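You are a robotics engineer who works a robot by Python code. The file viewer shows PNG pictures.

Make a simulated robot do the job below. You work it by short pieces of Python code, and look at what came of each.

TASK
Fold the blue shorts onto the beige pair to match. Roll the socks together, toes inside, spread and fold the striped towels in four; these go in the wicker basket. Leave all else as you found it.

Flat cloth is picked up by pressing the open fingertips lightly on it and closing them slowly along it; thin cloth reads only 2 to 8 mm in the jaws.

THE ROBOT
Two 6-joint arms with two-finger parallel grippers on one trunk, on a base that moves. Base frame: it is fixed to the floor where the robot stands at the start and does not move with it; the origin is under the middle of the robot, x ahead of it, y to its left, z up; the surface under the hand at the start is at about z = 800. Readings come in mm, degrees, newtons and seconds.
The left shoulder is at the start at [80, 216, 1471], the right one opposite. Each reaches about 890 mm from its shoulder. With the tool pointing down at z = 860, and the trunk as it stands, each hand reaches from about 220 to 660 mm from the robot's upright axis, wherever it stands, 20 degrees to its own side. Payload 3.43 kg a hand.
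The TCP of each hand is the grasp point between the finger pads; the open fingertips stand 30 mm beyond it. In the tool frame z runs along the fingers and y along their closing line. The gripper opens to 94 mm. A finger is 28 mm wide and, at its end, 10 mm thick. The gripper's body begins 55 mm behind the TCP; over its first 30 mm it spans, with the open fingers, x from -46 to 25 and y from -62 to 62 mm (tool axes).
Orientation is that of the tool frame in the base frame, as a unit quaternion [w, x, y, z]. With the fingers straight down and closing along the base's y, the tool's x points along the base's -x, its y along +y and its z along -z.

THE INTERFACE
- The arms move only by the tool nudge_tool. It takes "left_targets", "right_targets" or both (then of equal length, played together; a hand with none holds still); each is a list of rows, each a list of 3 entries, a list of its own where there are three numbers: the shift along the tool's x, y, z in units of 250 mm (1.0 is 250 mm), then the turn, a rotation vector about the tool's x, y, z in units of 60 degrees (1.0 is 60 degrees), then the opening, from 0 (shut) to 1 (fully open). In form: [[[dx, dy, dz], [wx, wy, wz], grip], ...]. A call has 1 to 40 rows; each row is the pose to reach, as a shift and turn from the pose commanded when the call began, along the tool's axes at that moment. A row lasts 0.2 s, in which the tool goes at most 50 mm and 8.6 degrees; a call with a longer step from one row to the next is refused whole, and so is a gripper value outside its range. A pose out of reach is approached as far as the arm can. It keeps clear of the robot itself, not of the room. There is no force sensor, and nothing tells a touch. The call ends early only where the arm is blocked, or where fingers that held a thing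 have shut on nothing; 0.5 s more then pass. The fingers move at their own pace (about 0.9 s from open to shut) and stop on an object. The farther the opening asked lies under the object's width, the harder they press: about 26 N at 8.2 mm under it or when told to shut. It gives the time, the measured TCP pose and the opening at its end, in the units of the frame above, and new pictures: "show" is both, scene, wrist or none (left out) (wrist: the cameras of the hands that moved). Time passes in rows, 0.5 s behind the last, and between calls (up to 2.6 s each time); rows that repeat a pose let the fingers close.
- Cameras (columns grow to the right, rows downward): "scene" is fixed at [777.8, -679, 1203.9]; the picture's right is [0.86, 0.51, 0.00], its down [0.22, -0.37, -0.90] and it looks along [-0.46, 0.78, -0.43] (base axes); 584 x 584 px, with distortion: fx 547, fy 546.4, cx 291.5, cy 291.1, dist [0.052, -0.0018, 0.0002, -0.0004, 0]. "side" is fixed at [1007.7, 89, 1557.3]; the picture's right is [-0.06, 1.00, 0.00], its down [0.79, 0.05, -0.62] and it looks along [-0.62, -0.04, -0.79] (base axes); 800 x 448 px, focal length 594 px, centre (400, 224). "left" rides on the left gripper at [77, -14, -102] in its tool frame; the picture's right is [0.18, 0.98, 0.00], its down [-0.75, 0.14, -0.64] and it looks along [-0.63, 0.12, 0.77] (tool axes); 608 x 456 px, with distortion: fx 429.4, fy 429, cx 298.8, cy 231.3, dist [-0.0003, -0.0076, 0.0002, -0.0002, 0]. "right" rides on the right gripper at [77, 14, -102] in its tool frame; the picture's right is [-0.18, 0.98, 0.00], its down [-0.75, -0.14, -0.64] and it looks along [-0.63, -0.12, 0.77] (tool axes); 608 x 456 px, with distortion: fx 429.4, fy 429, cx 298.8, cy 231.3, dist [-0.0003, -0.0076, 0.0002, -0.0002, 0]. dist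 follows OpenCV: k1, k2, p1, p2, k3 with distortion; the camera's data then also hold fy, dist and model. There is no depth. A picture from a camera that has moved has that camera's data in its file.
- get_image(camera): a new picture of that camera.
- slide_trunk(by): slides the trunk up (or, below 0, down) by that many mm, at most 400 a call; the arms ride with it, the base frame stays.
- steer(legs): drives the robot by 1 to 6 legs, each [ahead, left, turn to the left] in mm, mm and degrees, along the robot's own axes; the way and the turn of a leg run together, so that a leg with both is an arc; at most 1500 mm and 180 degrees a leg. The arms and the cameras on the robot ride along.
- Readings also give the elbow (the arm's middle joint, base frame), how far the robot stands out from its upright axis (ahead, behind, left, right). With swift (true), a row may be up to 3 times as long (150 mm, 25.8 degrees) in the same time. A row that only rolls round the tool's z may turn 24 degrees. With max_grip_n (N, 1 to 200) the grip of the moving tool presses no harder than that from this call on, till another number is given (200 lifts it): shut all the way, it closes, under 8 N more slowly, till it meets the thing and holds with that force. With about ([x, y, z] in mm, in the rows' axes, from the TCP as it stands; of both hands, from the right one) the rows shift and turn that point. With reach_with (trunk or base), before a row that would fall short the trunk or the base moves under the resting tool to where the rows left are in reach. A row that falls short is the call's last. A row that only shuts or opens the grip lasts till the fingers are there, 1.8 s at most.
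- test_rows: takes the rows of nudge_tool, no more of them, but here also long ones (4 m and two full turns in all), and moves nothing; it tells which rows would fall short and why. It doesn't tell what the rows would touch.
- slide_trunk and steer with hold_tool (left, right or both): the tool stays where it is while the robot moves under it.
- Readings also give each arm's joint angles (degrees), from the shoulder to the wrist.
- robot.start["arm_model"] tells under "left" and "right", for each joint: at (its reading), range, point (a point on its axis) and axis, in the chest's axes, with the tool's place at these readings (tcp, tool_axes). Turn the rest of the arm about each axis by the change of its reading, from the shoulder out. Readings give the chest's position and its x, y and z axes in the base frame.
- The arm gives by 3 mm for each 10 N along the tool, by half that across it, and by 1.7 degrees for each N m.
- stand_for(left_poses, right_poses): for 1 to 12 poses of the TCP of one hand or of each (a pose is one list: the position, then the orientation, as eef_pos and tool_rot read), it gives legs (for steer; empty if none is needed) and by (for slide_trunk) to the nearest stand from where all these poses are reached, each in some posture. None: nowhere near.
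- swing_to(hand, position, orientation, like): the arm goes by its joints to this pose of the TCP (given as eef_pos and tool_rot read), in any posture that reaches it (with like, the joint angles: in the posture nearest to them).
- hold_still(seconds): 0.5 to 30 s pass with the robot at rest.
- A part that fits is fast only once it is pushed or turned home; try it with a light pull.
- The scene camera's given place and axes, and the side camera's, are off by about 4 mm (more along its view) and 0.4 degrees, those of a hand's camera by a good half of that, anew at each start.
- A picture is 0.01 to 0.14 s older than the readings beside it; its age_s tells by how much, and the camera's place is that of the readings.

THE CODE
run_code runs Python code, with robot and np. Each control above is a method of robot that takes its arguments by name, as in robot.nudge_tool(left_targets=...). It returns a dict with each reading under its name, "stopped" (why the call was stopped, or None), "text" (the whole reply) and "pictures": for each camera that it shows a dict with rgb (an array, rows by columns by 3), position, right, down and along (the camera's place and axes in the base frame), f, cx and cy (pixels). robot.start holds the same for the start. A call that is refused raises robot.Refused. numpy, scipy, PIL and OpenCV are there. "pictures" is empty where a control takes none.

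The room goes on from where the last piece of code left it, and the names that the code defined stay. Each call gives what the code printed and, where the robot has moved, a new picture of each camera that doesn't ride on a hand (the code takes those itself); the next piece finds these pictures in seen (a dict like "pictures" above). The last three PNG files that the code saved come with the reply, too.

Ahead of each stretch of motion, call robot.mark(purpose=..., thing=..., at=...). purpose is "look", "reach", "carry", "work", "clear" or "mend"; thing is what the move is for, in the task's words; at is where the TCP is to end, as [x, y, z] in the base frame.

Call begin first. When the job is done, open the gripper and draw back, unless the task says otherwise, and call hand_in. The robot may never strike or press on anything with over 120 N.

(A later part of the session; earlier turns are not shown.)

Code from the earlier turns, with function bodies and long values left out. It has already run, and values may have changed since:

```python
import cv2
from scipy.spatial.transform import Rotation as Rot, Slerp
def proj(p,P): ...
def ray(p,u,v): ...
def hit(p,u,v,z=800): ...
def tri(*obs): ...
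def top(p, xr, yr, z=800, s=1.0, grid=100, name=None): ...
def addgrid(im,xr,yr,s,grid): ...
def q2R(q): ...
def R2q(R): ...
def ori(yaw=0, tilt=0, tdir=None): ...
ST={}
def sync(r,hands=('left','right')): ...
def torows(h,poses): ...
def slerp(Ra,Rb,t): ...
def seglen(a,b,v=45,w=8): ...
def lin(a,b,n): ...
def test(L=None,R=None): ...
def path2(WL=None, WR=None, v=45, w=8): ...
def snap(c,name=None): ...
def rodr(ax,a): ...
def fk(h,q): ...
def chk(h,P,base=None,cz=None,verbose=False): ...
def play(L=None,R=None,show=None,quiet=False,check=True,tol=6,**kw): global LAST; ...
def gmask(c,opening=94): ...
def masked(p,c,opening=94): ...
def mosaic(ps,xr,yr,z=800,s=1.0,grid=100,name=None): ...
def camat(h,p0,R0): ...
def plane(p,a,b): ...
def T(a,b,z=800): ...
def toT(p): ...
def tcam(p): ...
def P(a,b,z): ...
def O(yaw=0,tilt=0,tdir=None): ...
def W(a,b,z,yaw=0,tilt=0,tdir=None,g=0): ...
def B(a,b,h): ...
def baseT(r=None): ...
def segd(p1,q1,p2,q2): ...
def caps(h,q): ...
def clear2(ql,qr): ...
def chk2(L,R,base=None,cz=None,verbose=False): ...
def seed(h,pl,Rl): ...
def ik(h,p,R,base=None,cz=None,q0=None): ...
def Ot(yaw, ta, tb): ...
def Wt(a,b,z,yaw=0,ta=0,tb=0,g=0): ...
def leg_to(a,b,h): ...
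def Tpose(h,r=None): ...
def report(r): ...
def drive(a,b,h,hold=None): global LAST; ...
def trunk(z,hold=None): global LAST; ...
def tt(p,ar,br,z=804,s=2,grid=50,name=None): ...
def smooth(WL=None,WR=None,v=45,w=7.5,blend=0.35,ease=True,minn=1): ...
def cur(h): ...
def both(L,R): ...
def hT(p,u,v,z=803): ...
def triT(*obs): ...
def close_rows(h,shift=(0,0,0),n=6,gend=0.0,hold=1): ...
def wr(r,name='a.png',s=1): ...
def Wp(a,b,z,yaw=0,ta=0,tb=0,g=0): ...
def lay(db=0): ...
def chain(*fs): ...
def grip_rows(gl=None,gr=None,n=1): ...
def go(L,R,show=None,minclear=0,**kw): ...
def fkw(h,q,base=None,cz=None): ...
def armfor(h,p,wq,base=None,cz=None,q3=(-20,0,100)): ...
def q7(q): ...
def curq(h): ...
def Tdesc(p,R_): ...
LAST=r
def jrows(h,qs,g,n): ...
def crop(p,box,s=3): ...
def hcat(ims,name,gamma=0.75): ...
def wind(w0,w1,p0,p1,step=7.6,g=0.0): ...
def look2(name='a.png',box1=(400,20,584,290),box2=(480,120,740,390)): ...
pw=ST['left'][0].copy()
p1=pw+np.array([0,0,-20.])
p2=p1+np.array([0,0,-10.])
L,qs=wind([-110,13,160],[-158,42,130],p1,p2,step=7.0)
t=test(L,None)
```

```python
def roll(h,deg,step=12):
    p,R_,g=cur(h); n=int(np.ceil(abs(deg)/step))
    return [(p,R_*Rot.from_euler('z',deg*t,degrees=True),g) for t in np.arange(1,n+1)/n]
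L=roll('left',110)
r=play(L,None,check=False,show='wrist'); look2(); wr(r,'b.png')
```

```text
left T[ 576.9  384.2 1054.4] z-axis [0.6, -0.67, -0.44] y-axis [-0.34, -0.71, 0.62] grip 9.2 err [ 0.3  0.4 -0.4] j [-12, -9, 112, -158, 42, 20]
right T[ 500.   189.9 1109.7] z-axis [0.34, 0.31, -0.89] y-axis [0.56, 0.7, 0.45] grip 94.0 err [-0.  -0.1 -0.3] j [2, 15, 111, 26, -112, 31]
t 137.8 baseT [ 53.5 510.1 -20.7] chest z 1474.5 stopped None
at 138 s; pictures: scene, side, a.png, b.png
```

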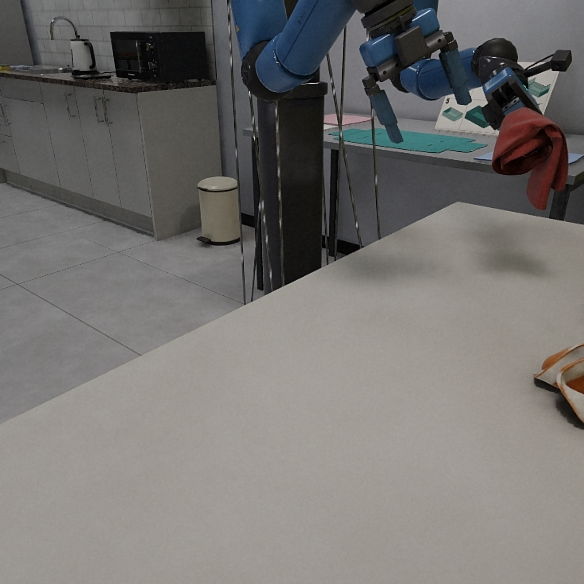

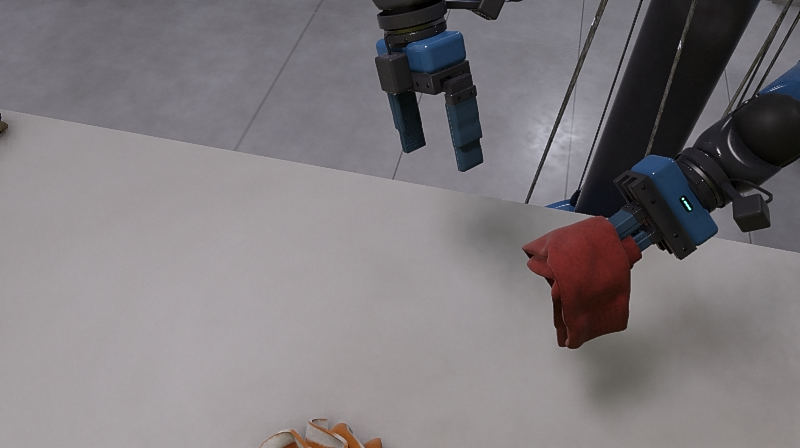

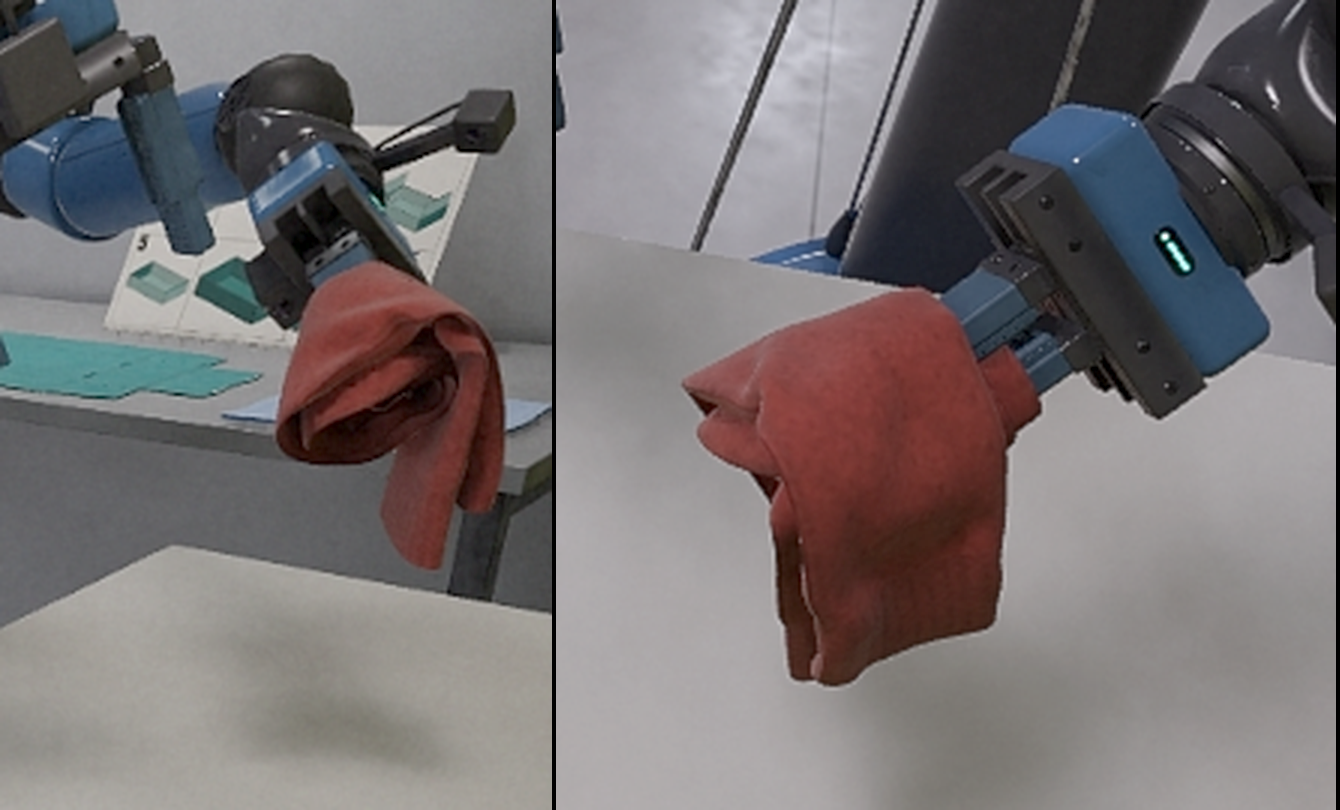

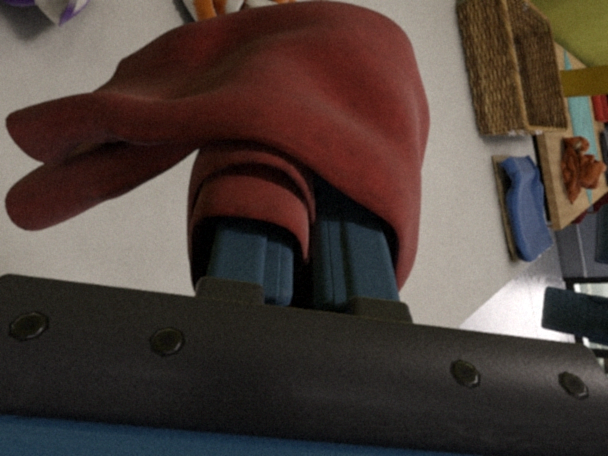

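```python
L,qs=wind([-158,42,20],[-159,22,-70],p2,p2,step=7.5)
t=test(L,None)
if 'every row' in t['text']:
    r=play(L,None,check=False,show='wrist'); look2(); wr(r,'b.png')
```

```text
every row is in reach
left T[ 576.2  383.9 1055.1] z-axis [0.7, -0.67, -0.25] y-axis [-0.59, -0.35, -0.73] grip 9.2 err [-0.4  0.1  0.3] j [-15, -12, 108, -159, 22, -70]
right T[ 500.   189.8 1109.7] z-axis [0.34, 0.31, -0.89] y-axis [0.56, 0.7, 0.45] grip 94.0 err [-0.  -0.2 -0.3] j [2, 15, 111, 26, -112, 31]
t 141.9 baseT [ 53.5 510.1 -20.7] chest z 1474.5 stopped None
at 142 s; pictures: scene, side, a.png, b.png
```

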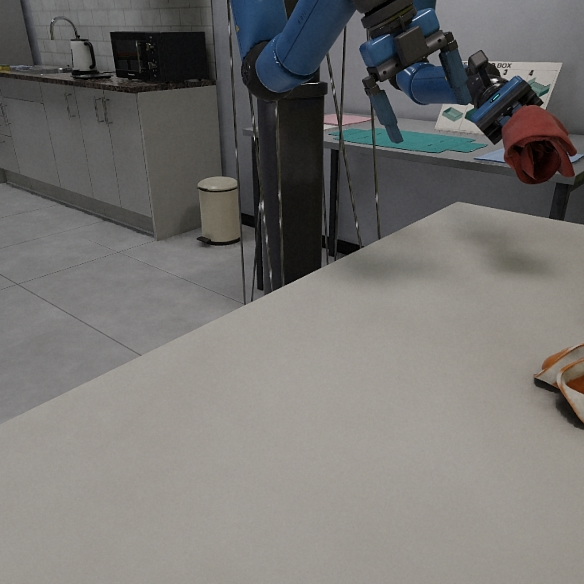

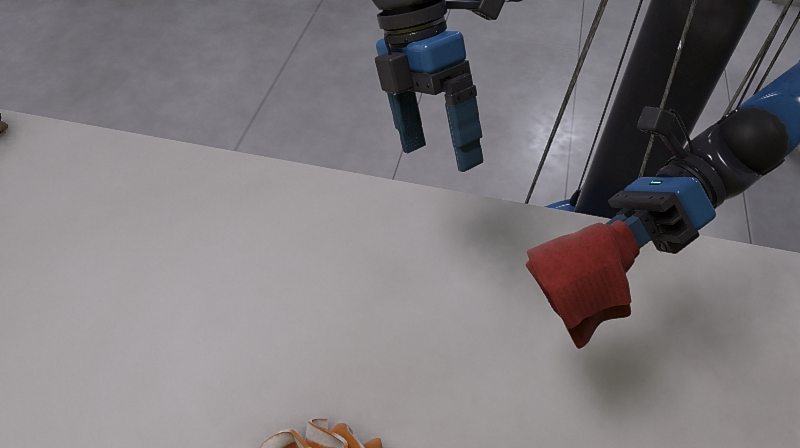

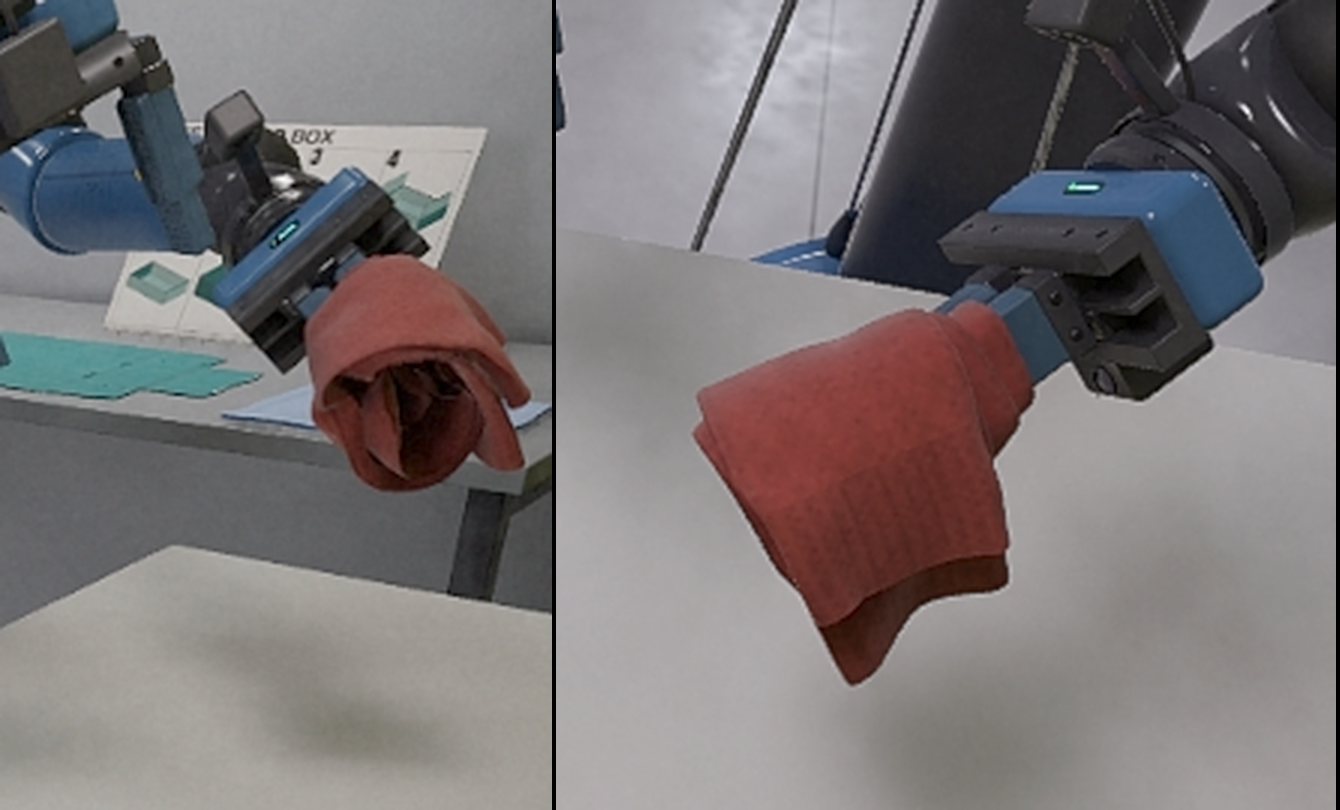

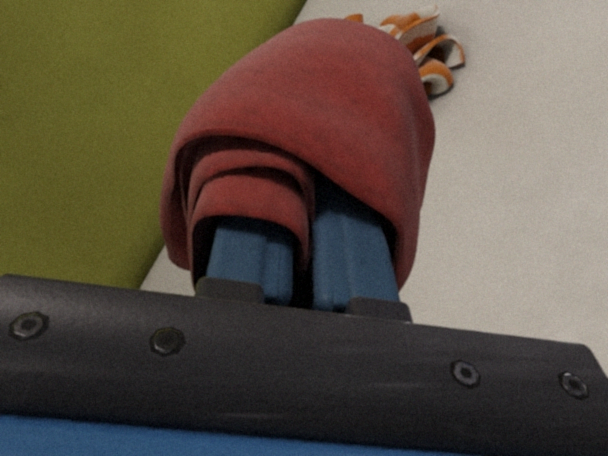

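```python
def overlay(p,polys,col=(0,255,0),box=None,s=4):
    x0,y0,x1,y1=box; im=crop(p,box,s).copy(); im=(255*(im/255.)**0.75).astype(np.uint8)
    for P_ in polys:
        uv=(proj(p,np.array(P_))-[x0,y0]+0.5)*s
        cv2.polylines(im,[uv.astype(np.int32)],False,col,1)
    return im
p=np.array(LAST['left_eef_pos']);R_=q2R(LAST['left_tool_rot'])
th=np.linspace(0,2*np.pi,37)
polys=[p+R_.apply(np.c_[40*np.cos(th),40*np.sin(th),np.full(37,s)]) for s in(-30,30,90)]+[p+R_.apply([[0,0,-55],[0,0,120]])]
sd=snap('side');sc=snap('scene')
hcat([overlay(sc,polys,box=(460,70,584,210),s=6),overlay(sd,polys,box=(500,190,680,370),s=5)],'a.png',1)
```

```text
at 142 s; pictures: a.png
```

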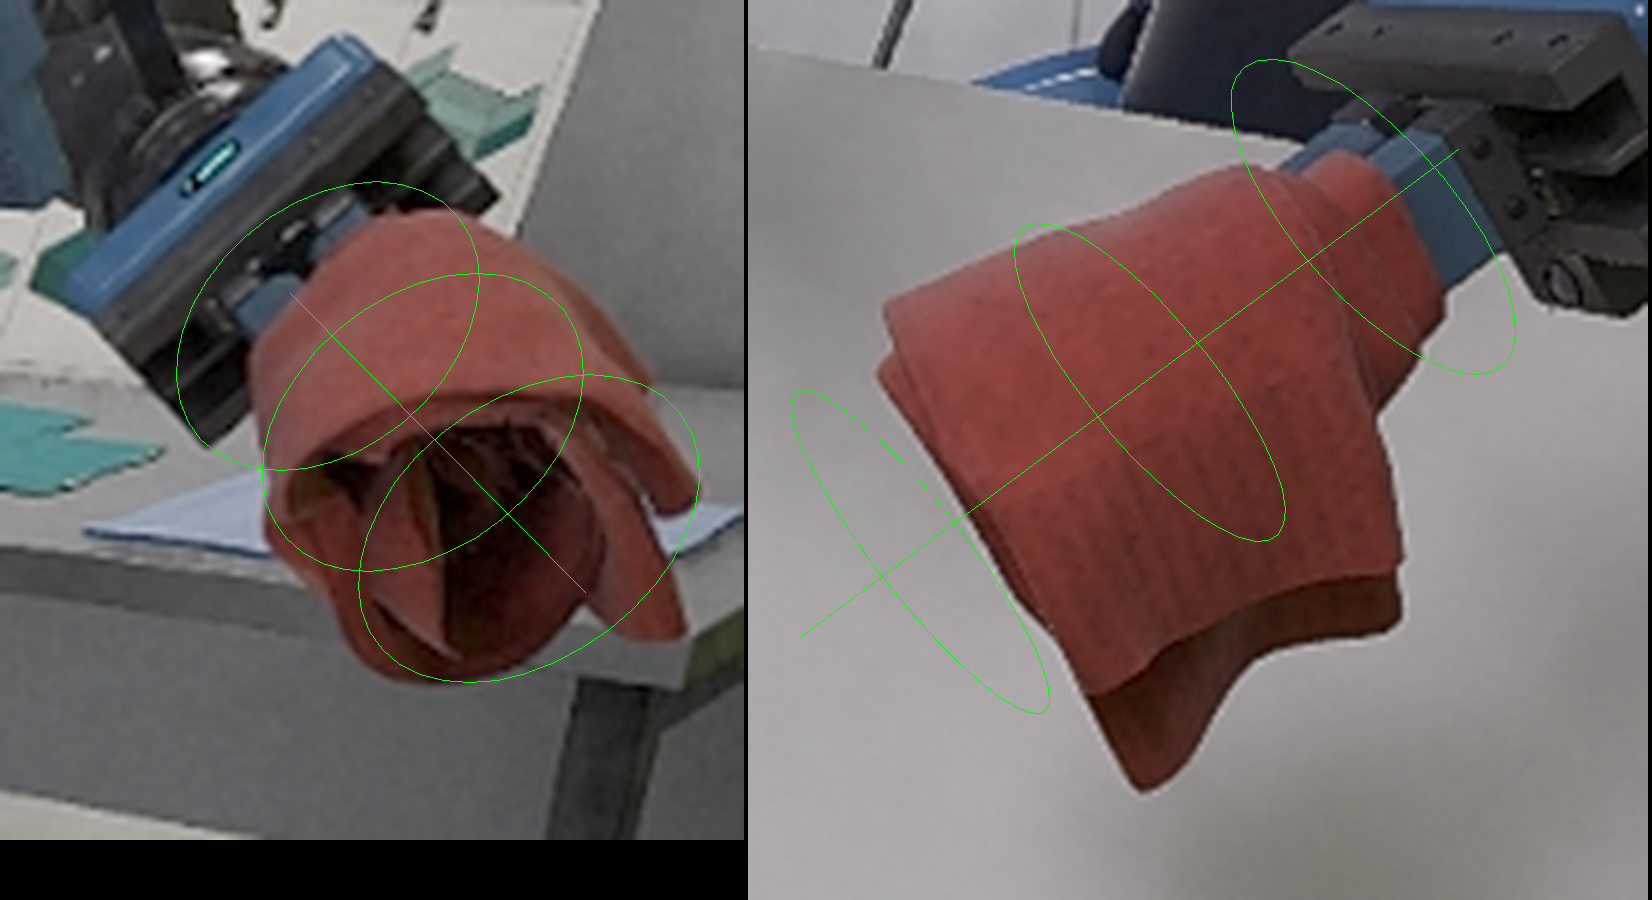

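```python
pl=np.array(LAST['left_eef_pos']);Rl=q2R(LAST['left_tool_rot']); u=Rl.apply([0,0,1])
left=np.cross([0,0,1],u); left/=np.linalg.norm(left); dn=np.cross(left,u); dn*=np.sign(-dn[2])
ang=np.radians(33); zR=dn*np.cos(ang)+left*np.sin(ang); xR=-u; yR=np.cross(zR,xR)
RR=Rot.from_matrix(np.array([xR,yR,zR]).T)
ctr=pl+47*u+3*left+3*dn
pG=ctr-8*zR
print(Tdesc(pG,RR),ik('right',pG,RR)[:3],ik('right',pG-80*zR,RR)[:3])
_,R=smooth(None,[(pG-85*zR,RR,1),(pG,RR,1)],v=35,blend=0.3)
ql=curq('left');qr=None
for b_ in R:
    qr,e,m,_=ik('right',b_[0],b_[1],q0=qr); print(round(e,1),round(m,1),np.round(clear2(ql,qr)),end=' | ')
t=test(None,R)
```

```text
(array([ 608.9,  350.9, 1046.9]), [-0.7, 0.67, 0.25], [0.22, 0.54, -0.81]) (array([-16.2,  26.8,  78. ,  33.8, -91.9,  48.5]), np.float64(0.025981423777530613), np.float64(23.070383306064628)) (array([ -11.1,   27.4,   89. ,   36. , -104.2,   51.3]), np.float64(0.10258447154773213), np.float64(10.797073438253307))
0.0 3.7 [141.  66.] | 0.0 4.5 [110.  66.] | 0.0 5.9 [80. 66.] | 0.0 7.8 [53. 66.] | 0.0 10.8 [29. 66.] | 0.0 15.3 [ 2. 66.] | 0.0 20.4 [-14.  66.] | 0.0 23.1 [-13.  66.] | every row is in reach
at 142 s; pictures: scene, side
```

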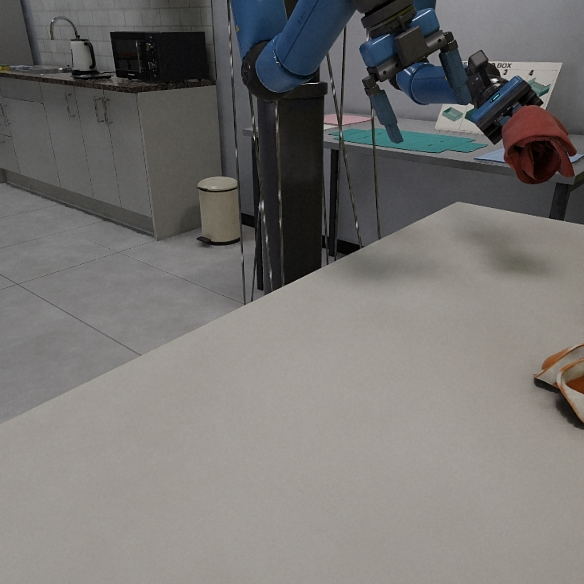

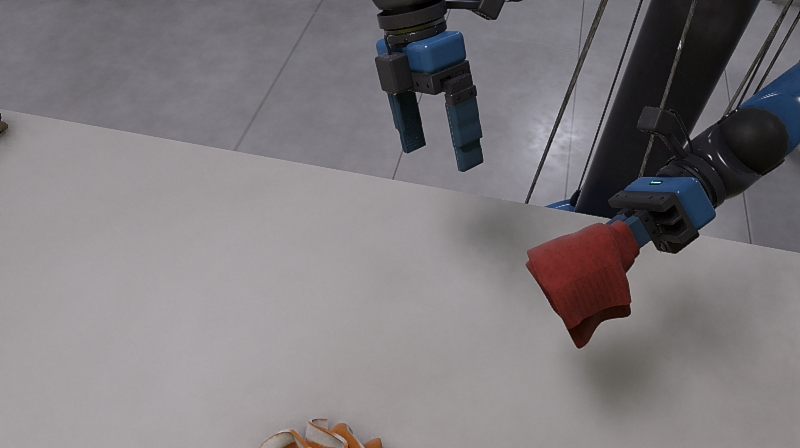

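```python
_,R=smooth(None,[(pG-90*zR,RR,1),(pG,RR,1)],v=30,blend=0.2)
camL=pl+Rl.apply([80,-14,-108])
for p_,R_,_ in R:
    tips=Rl.inv().apply(p_+R_.apply([[0,47,30],[0,-47,30]])-pl)
    print(np.hypot(tips[:,0],tips[:,1]).round(),tips[:,2].round(),round(np.linalg.norm(p_+R_.apply([80,14,-108])-camL)))
robot.mark(purpose='reach',thing='socks',at=pG.tolist())
r=play(None,R,check=False,show='wrist'); look2(); wr(r,'b.png')
```

```text
[141. 208.] [60. 75.] 200
[118. 178.] [57. 69.] 181
[ 98. 149.] [54. 63.] 166
[ 84. 119.] [51. 56.] 153
[78. 91.] [48. 50.] 146
[67. 66.] [47. 47.] 130
[51. 49.] [47. 47.] 108
[49. 48.] [47. 47.] 91
[55. 53.] [47. 47.] 84
left T[ 576.4  384.1 1054.9] z-axis [0.7, -0.67, -0.25] y-axis [-0.6, -0.35, -0.72] grip 9.2 err [-0.2  0.3  0.1] j [-15, -12, 108, -158, 22, -70]
right T[ 609.   350.8 1046.6] z-axis [0.22, 0.54, -0.81] y-axis [0.68, 0.52, 0.53] grip 94.0 err [ 0.1 -0.1 -0.3] j [-16, 27, 78, 34, -92, 48]
t 144.6 baseT [ 53.6 510.2 -20.7] chest z 1474.5 stopped None
at 145 s; pictures: scene, side, a.png, b.png
```

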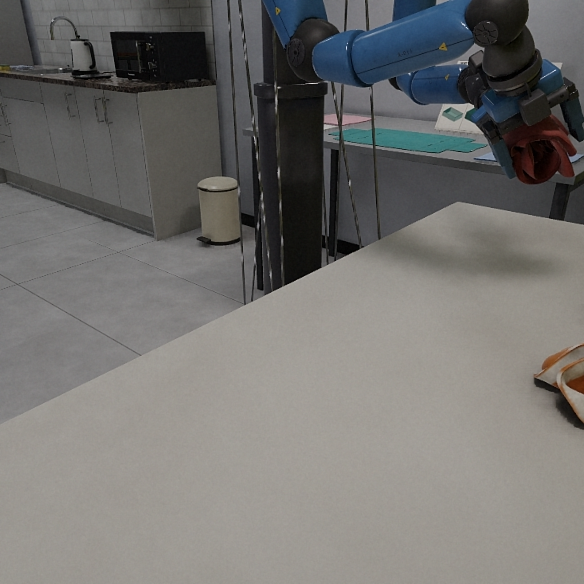

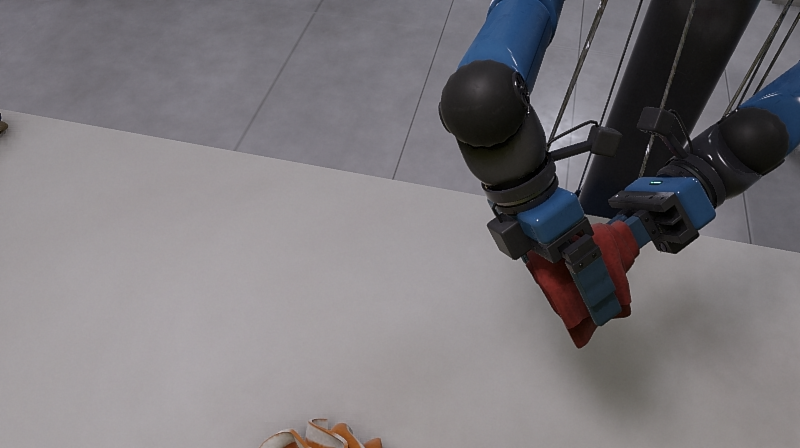

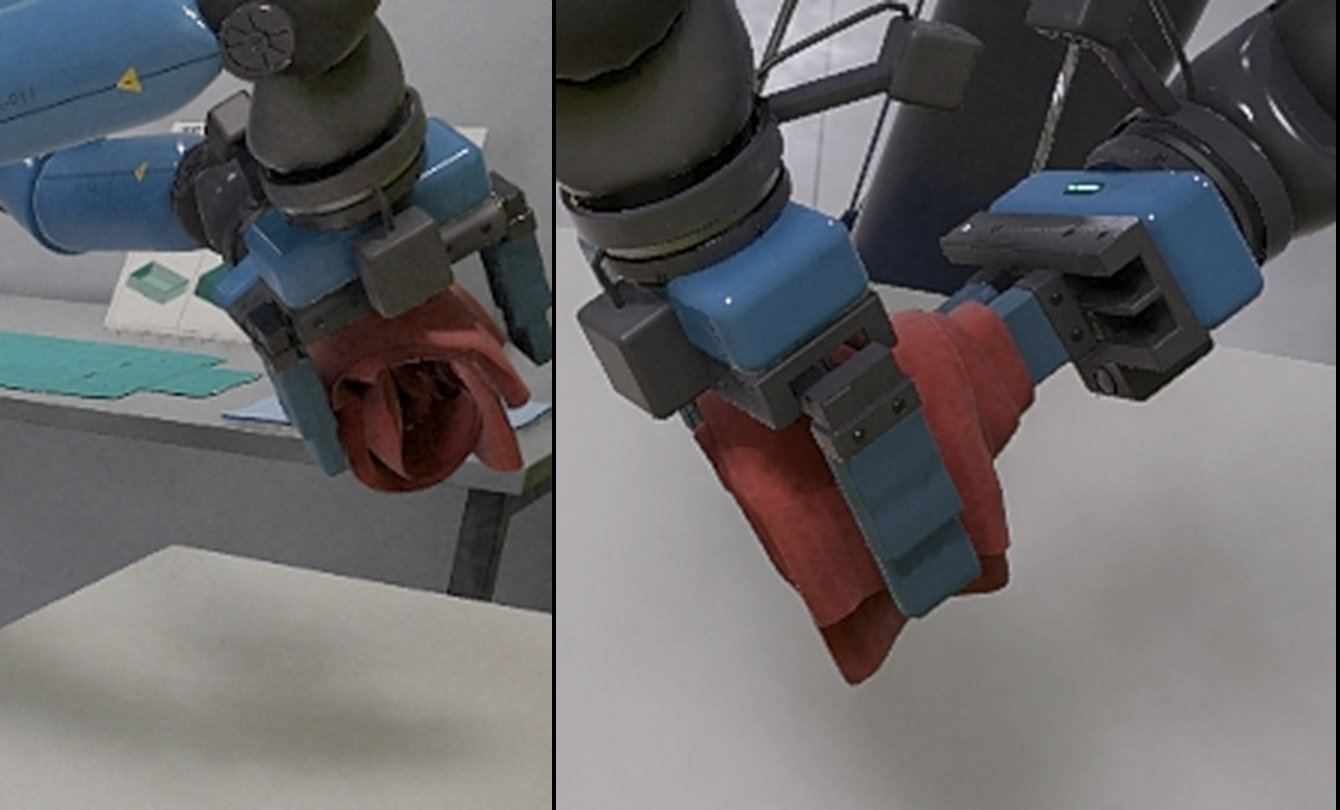

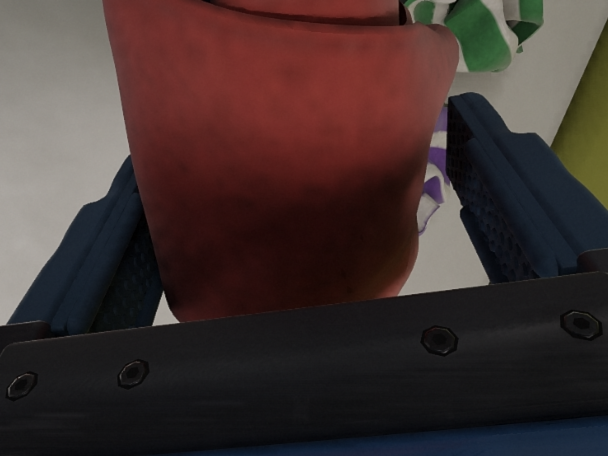

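```python
p,R_,_=cur('right')
r=play(None,[(p,R_,0.0)]*2,check=False,show='wrist',max_grip_n=4); look2(); wr(r,'b.png')
```

```text
left T[ 576.   384.5 1054.4] z-axis [0.7, -0.67, -0.25] y-axis [-0.6, -0.35, -0.72] grip 9.2 err [-0.6  0.7 -0.4] j [-15, -12, 108, -158, 22, -71]
right T[ 609.6  351.2 1046.4] z-axis [0.22, 0.54, -0.81] y-axis [0.68, 0.51, 0.53] grip 45.8 err [ 0.7  0.3 -0.5] j [-16, 27, 78, 34, -92, 48]
t 149.6 baseT [ 53.5 510.1 -20.7] chest z 1474.5 stopped None
at 150 s; pictures: scene, side, a.png, b.png
```

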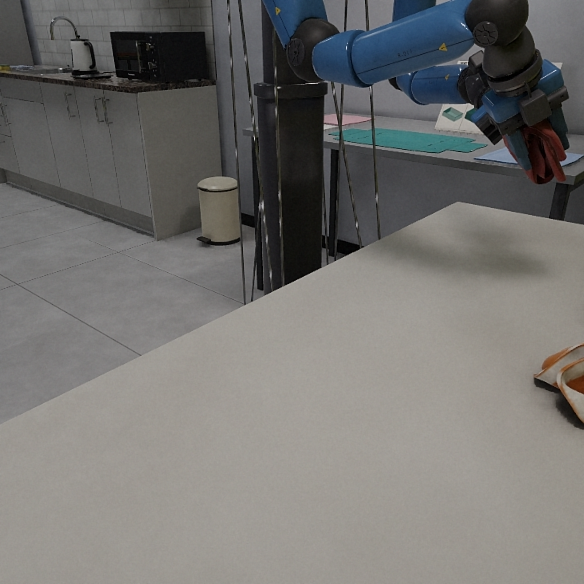

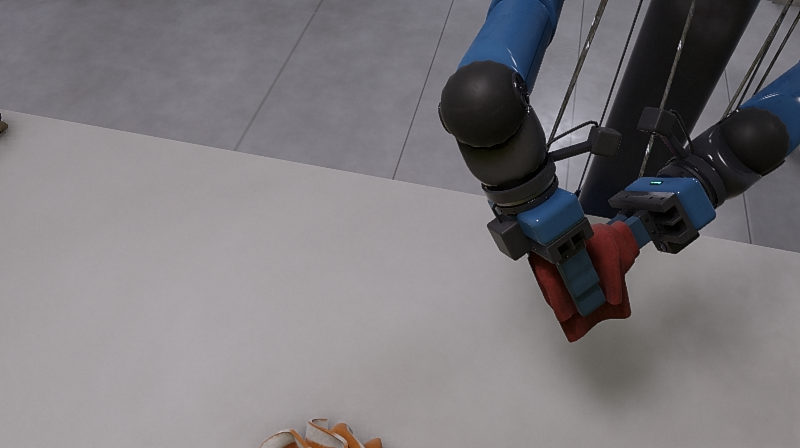

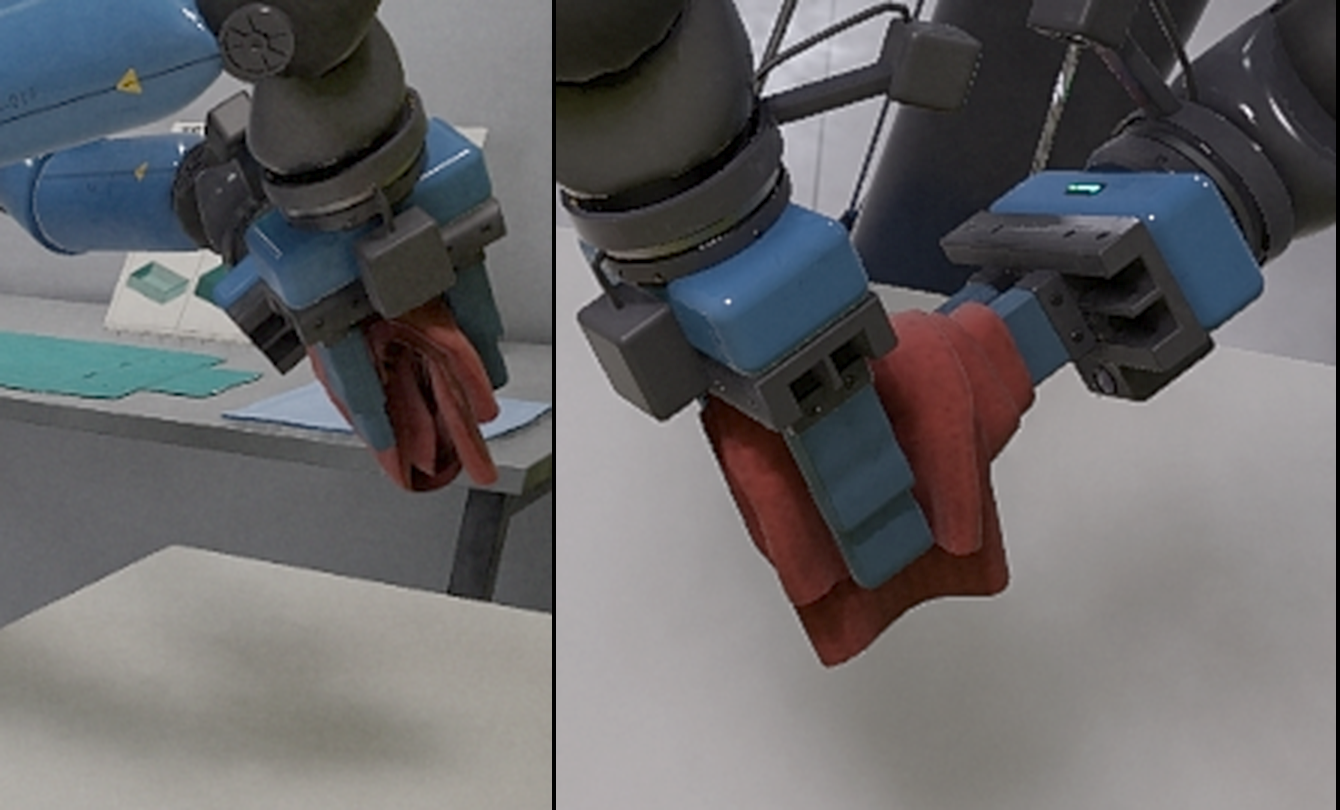

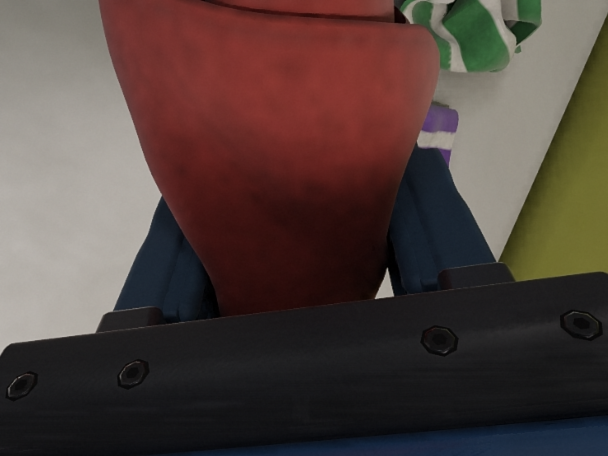

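```python
robot.mark(purpose='clear',thing='socks',at=(pl-110*u).tolist())
p,R_,_=cur('left'); g=15/94
L=[(p,R_,g)]+[(p-u*s,R_,g) for s in(6,14,22,30)]
t=test(L,None)
r=play(L,None,check=False,show='both'); look2(); wr(r,'b.png')
```

```text
every row is in reach
left T[ 555.5  404.5 1062.4] z-axis [0.7, -0.67, -0.25] y-axis [-0.59, -0.35, -0.73] grip 14.8 err [-0.1  0.6  0. ] j [-14, -16, 113, -157, 23, -73]
right T[ 609.   351.  1046.2] z-axis [0.22, 0.54, -0.81] y-axis [0.68, 0.51, 0.53] grip 35.8 err [ 0.1  0.1 -0.7] j [-16, 27, 78, 34, -92, 48]
t 152.2 baseT [ 53.5 510.1 -20.7] chest z 1474.5 stopped None
at 153 s; pictures: scene, side, a.png, b.png
```

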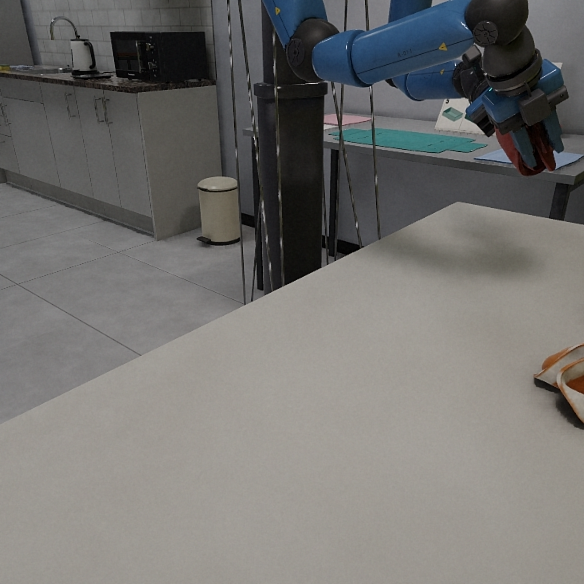

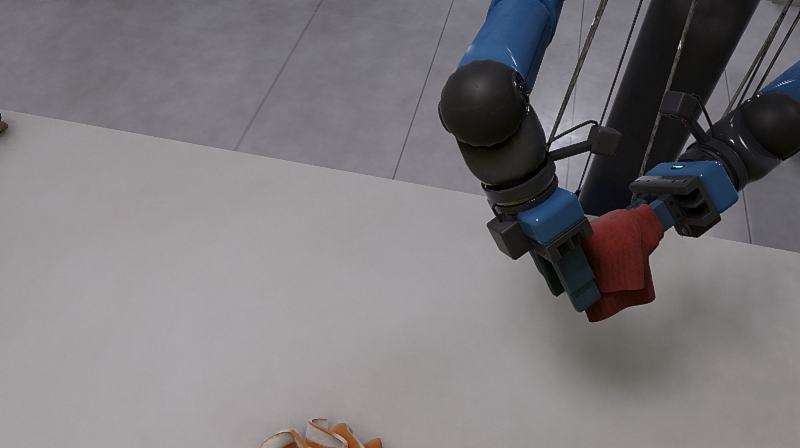

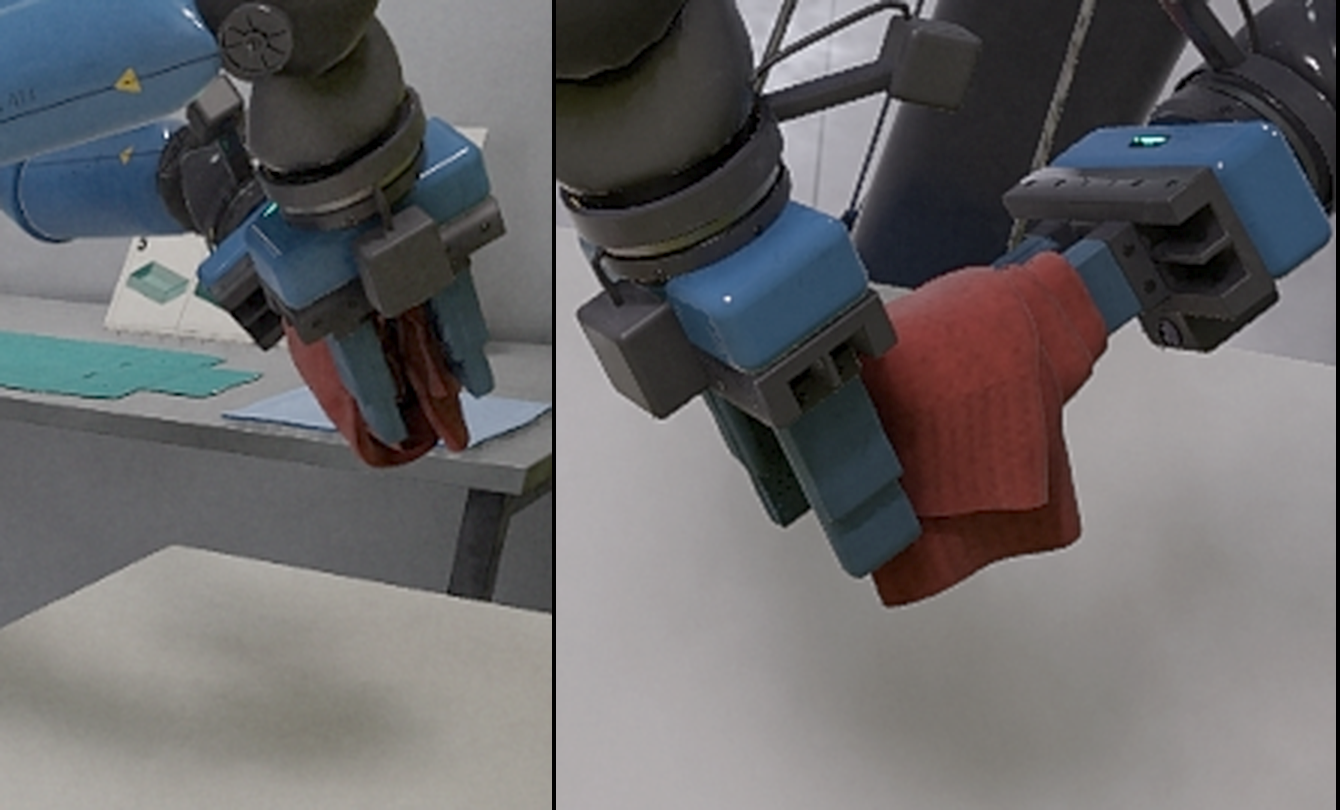

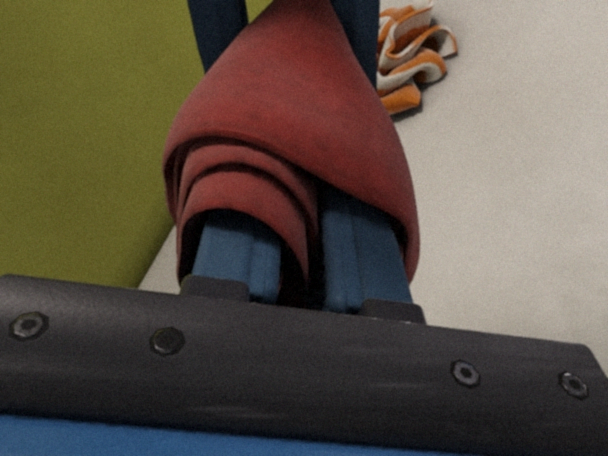

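```python
robot.mark(purpose='mend',thing='socks',at=(pG-24*u).tolist())
p,R_,_=cur('right')
R=[(p,R_,0.75),(p-12*u,R_,0.75),(p-24*u,R_,0.75),(p-24*u,R_,0.0)]
r=play(None,R,check=False,max_grip_n=14)
L=roll('left',-40,10)
r=play(L,None,check=False,show='wrist'); look2(); wr(r,'b.png')
```

```text
left T[ 553.8  404.8 1061.7] z-axis [0.7, -0.67, -0.25] y-axis [-0.6, -0.35, -0.73] grip 14.0 err [-1.8  0.9 -0.7] j [-14, -17, 113, -156, 23, -73]
right T[ 593.8  366.5 1054. ] z-axis [0.23, 0.54, -0.81] y-axis [0.68, 0.51, 0.53] grip 18.8 err [ 1.7 -0.4  1.1] j [-18, 24, 84, 33, -93, 52]
t 157.5 baseT [ 53.5 510.1 -20.7] chest z 1474.5 stopped None
left T[ 553.5  404.  1062.3] z-axis [0.69, -0.67, -0.26] y-axis [-0.72, -0.68, -0.14] grip 14.4 err [-2.1  0.2 -0.1] j [-14, -17, 113, -156, 23, -33]
right T[ 593.6  366.9 1052.9] z-axis [0.22, 0.54, -0.81] y-axis [0.68, 0.51, 0.53] grip 17.0 err [ 1.5 -0.  -0. ] j [-18, 24, 84, 33, -93, 51]
t 158.8 baseT [ 53.5 510.1 -20.7] chest z 1474.5 stopped None
at 159 s; pictures: scene, side, a.png, b.png
```

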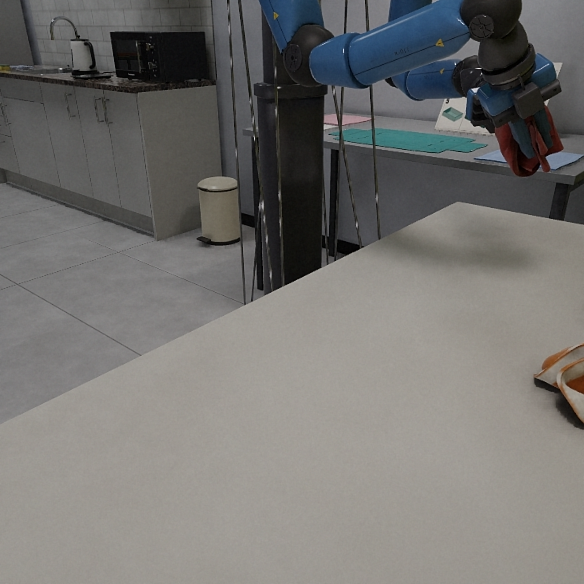

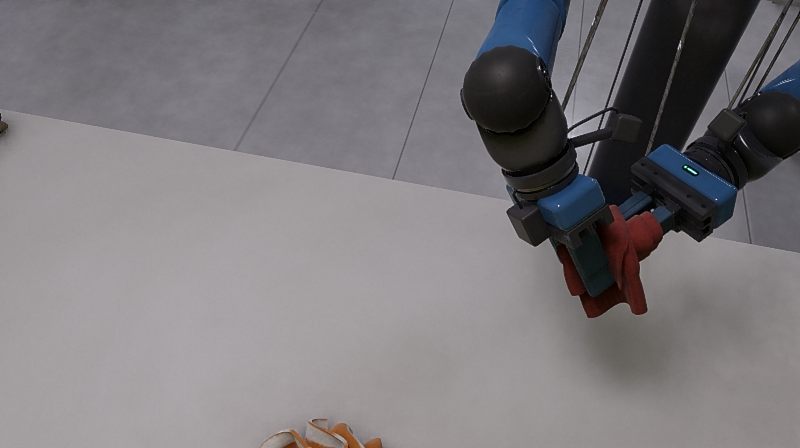

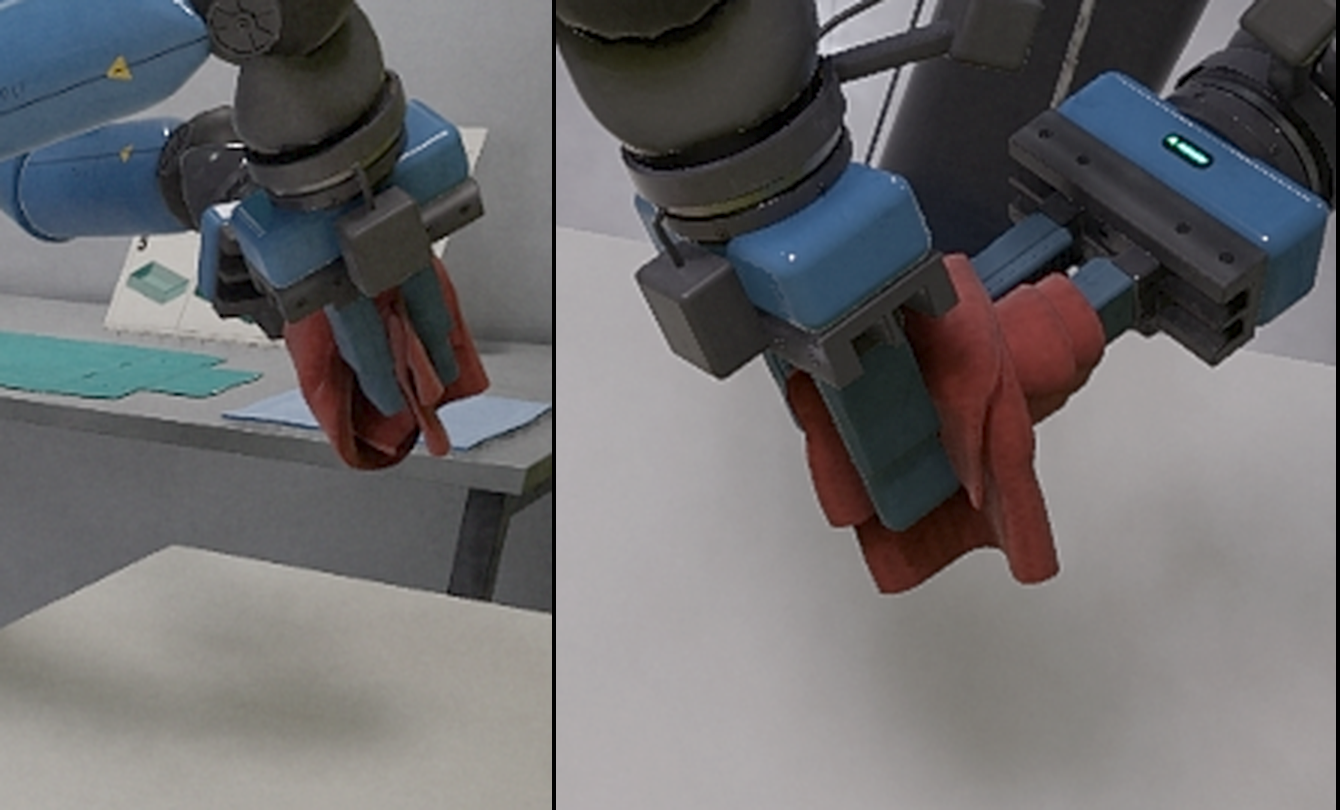

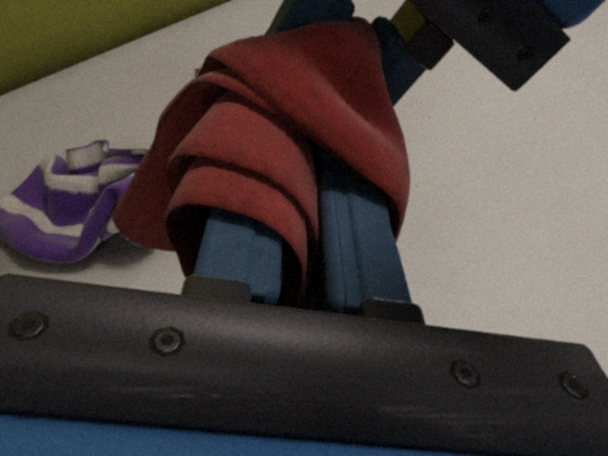

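```python
p,R_,g=cur('left')
L=[(p-u*s,R_,g) for s in(4,8,12,16)]
r=play(L,None,check=False,show='wrist'); look2(); wr(r,'b.png')
```

```text
left T[ 543.8  415.1 1066. ] z-axis [0.7, -0.67, -0.26] y-axis [-0.71, -0.69, -0.15] grip 15.2 err [-0.5  0.6 -0.4] j [-14, -19, 116, -156, 23, -33]
right T[ 592.   367.4 1053.2] z-axis [0.22, 0.54, -0.81] y-axis [0.68, 0.51, 0.53] grip 16.0 err [-0.1  0.5  0.3] j [-18, 24, 84, 34, -93, 51]
t 163.0 baseT [ 53.5 510.1 -20.7] chest z 1474.5 stopped None
at 163 s; pictures: scene, side, a.png, b.png
```

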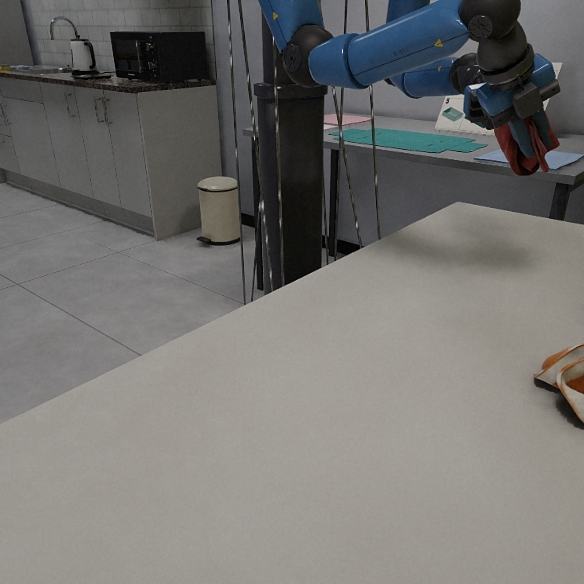

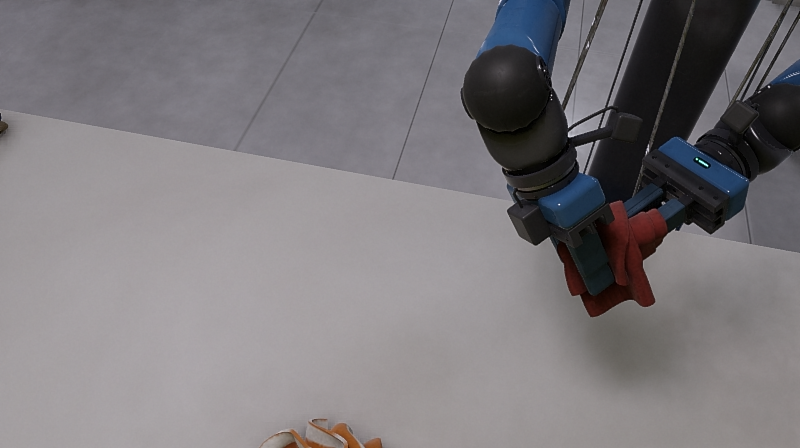

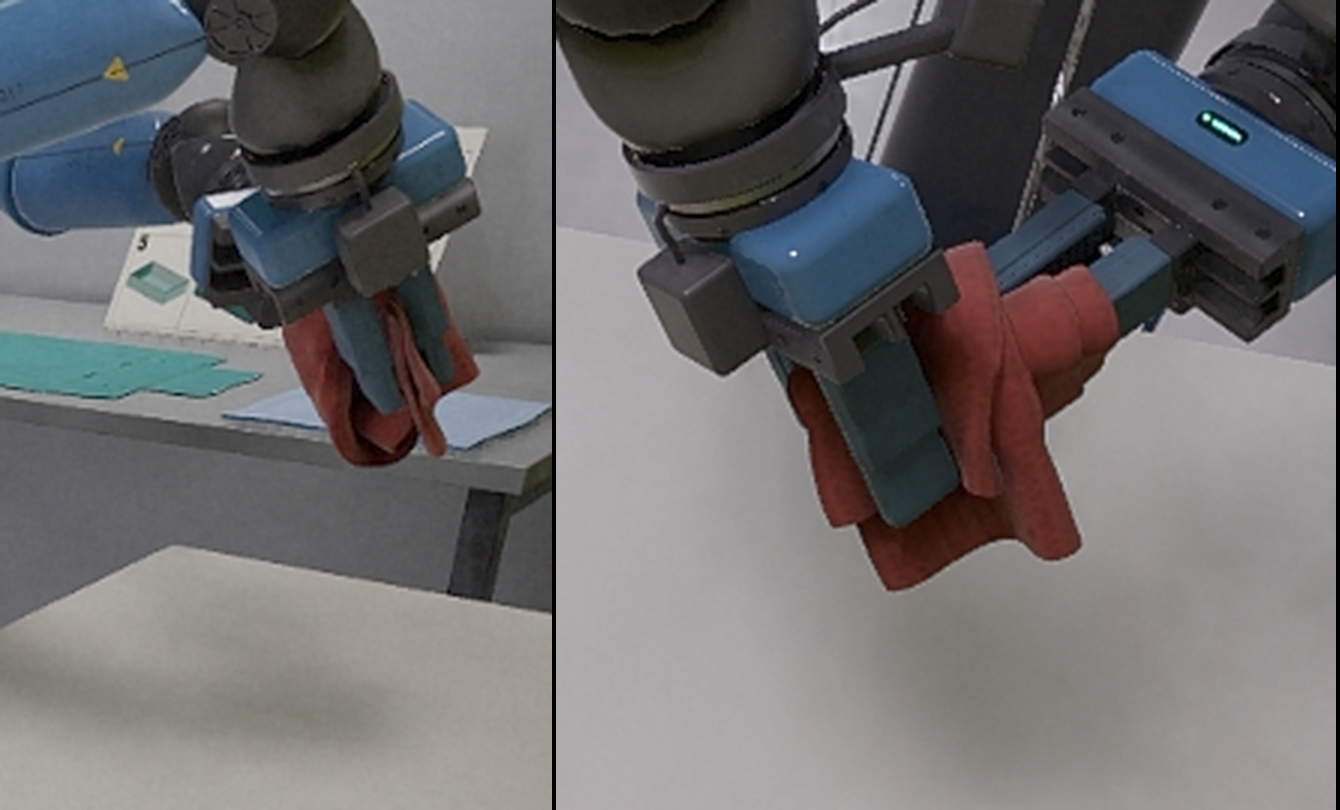

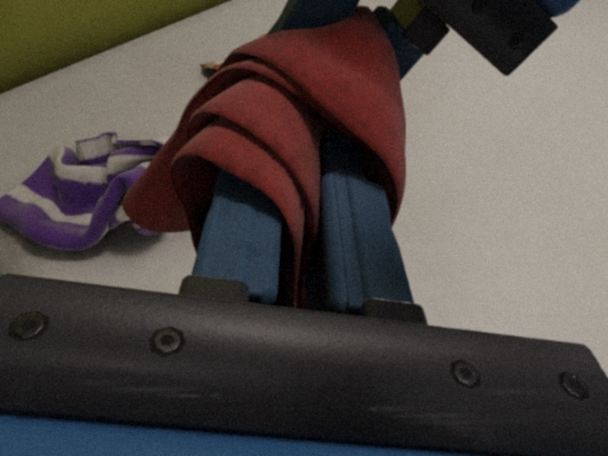

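```python
p,R_,g=cur('left'); g=19/94
L=[(p-u*s,R_,g) for s in(2,7,13,19,25)]
r=play(L,None,check=False,show='wrist'); look2(); wr(r,'b.png')
```

```text
left T[ 526.7  431.8 1072.3] z-axis [0.7, -0.67, -0.26] y-axis [-0.71, -0.69, -0.14] grip 19.2 err [-0.2  0.6 -0.4] j [-12, -23, 119, -154, 24, -35]
right T[ 592.2  367.4 1052.8] z-axis [0.22, 0.54, -0.81] y-axis [0.68, 0.51, 0.53] grip 15.8 err [ 0.1  0.4 -0.1] j [-18, 24, 84, 34, -93, 51]
t 164.6 baseT [ 53.5 510.1 -20.7] chest z 1474.5 stopped None
at 165 s; pictures: scene, side, a.png, b.png
```

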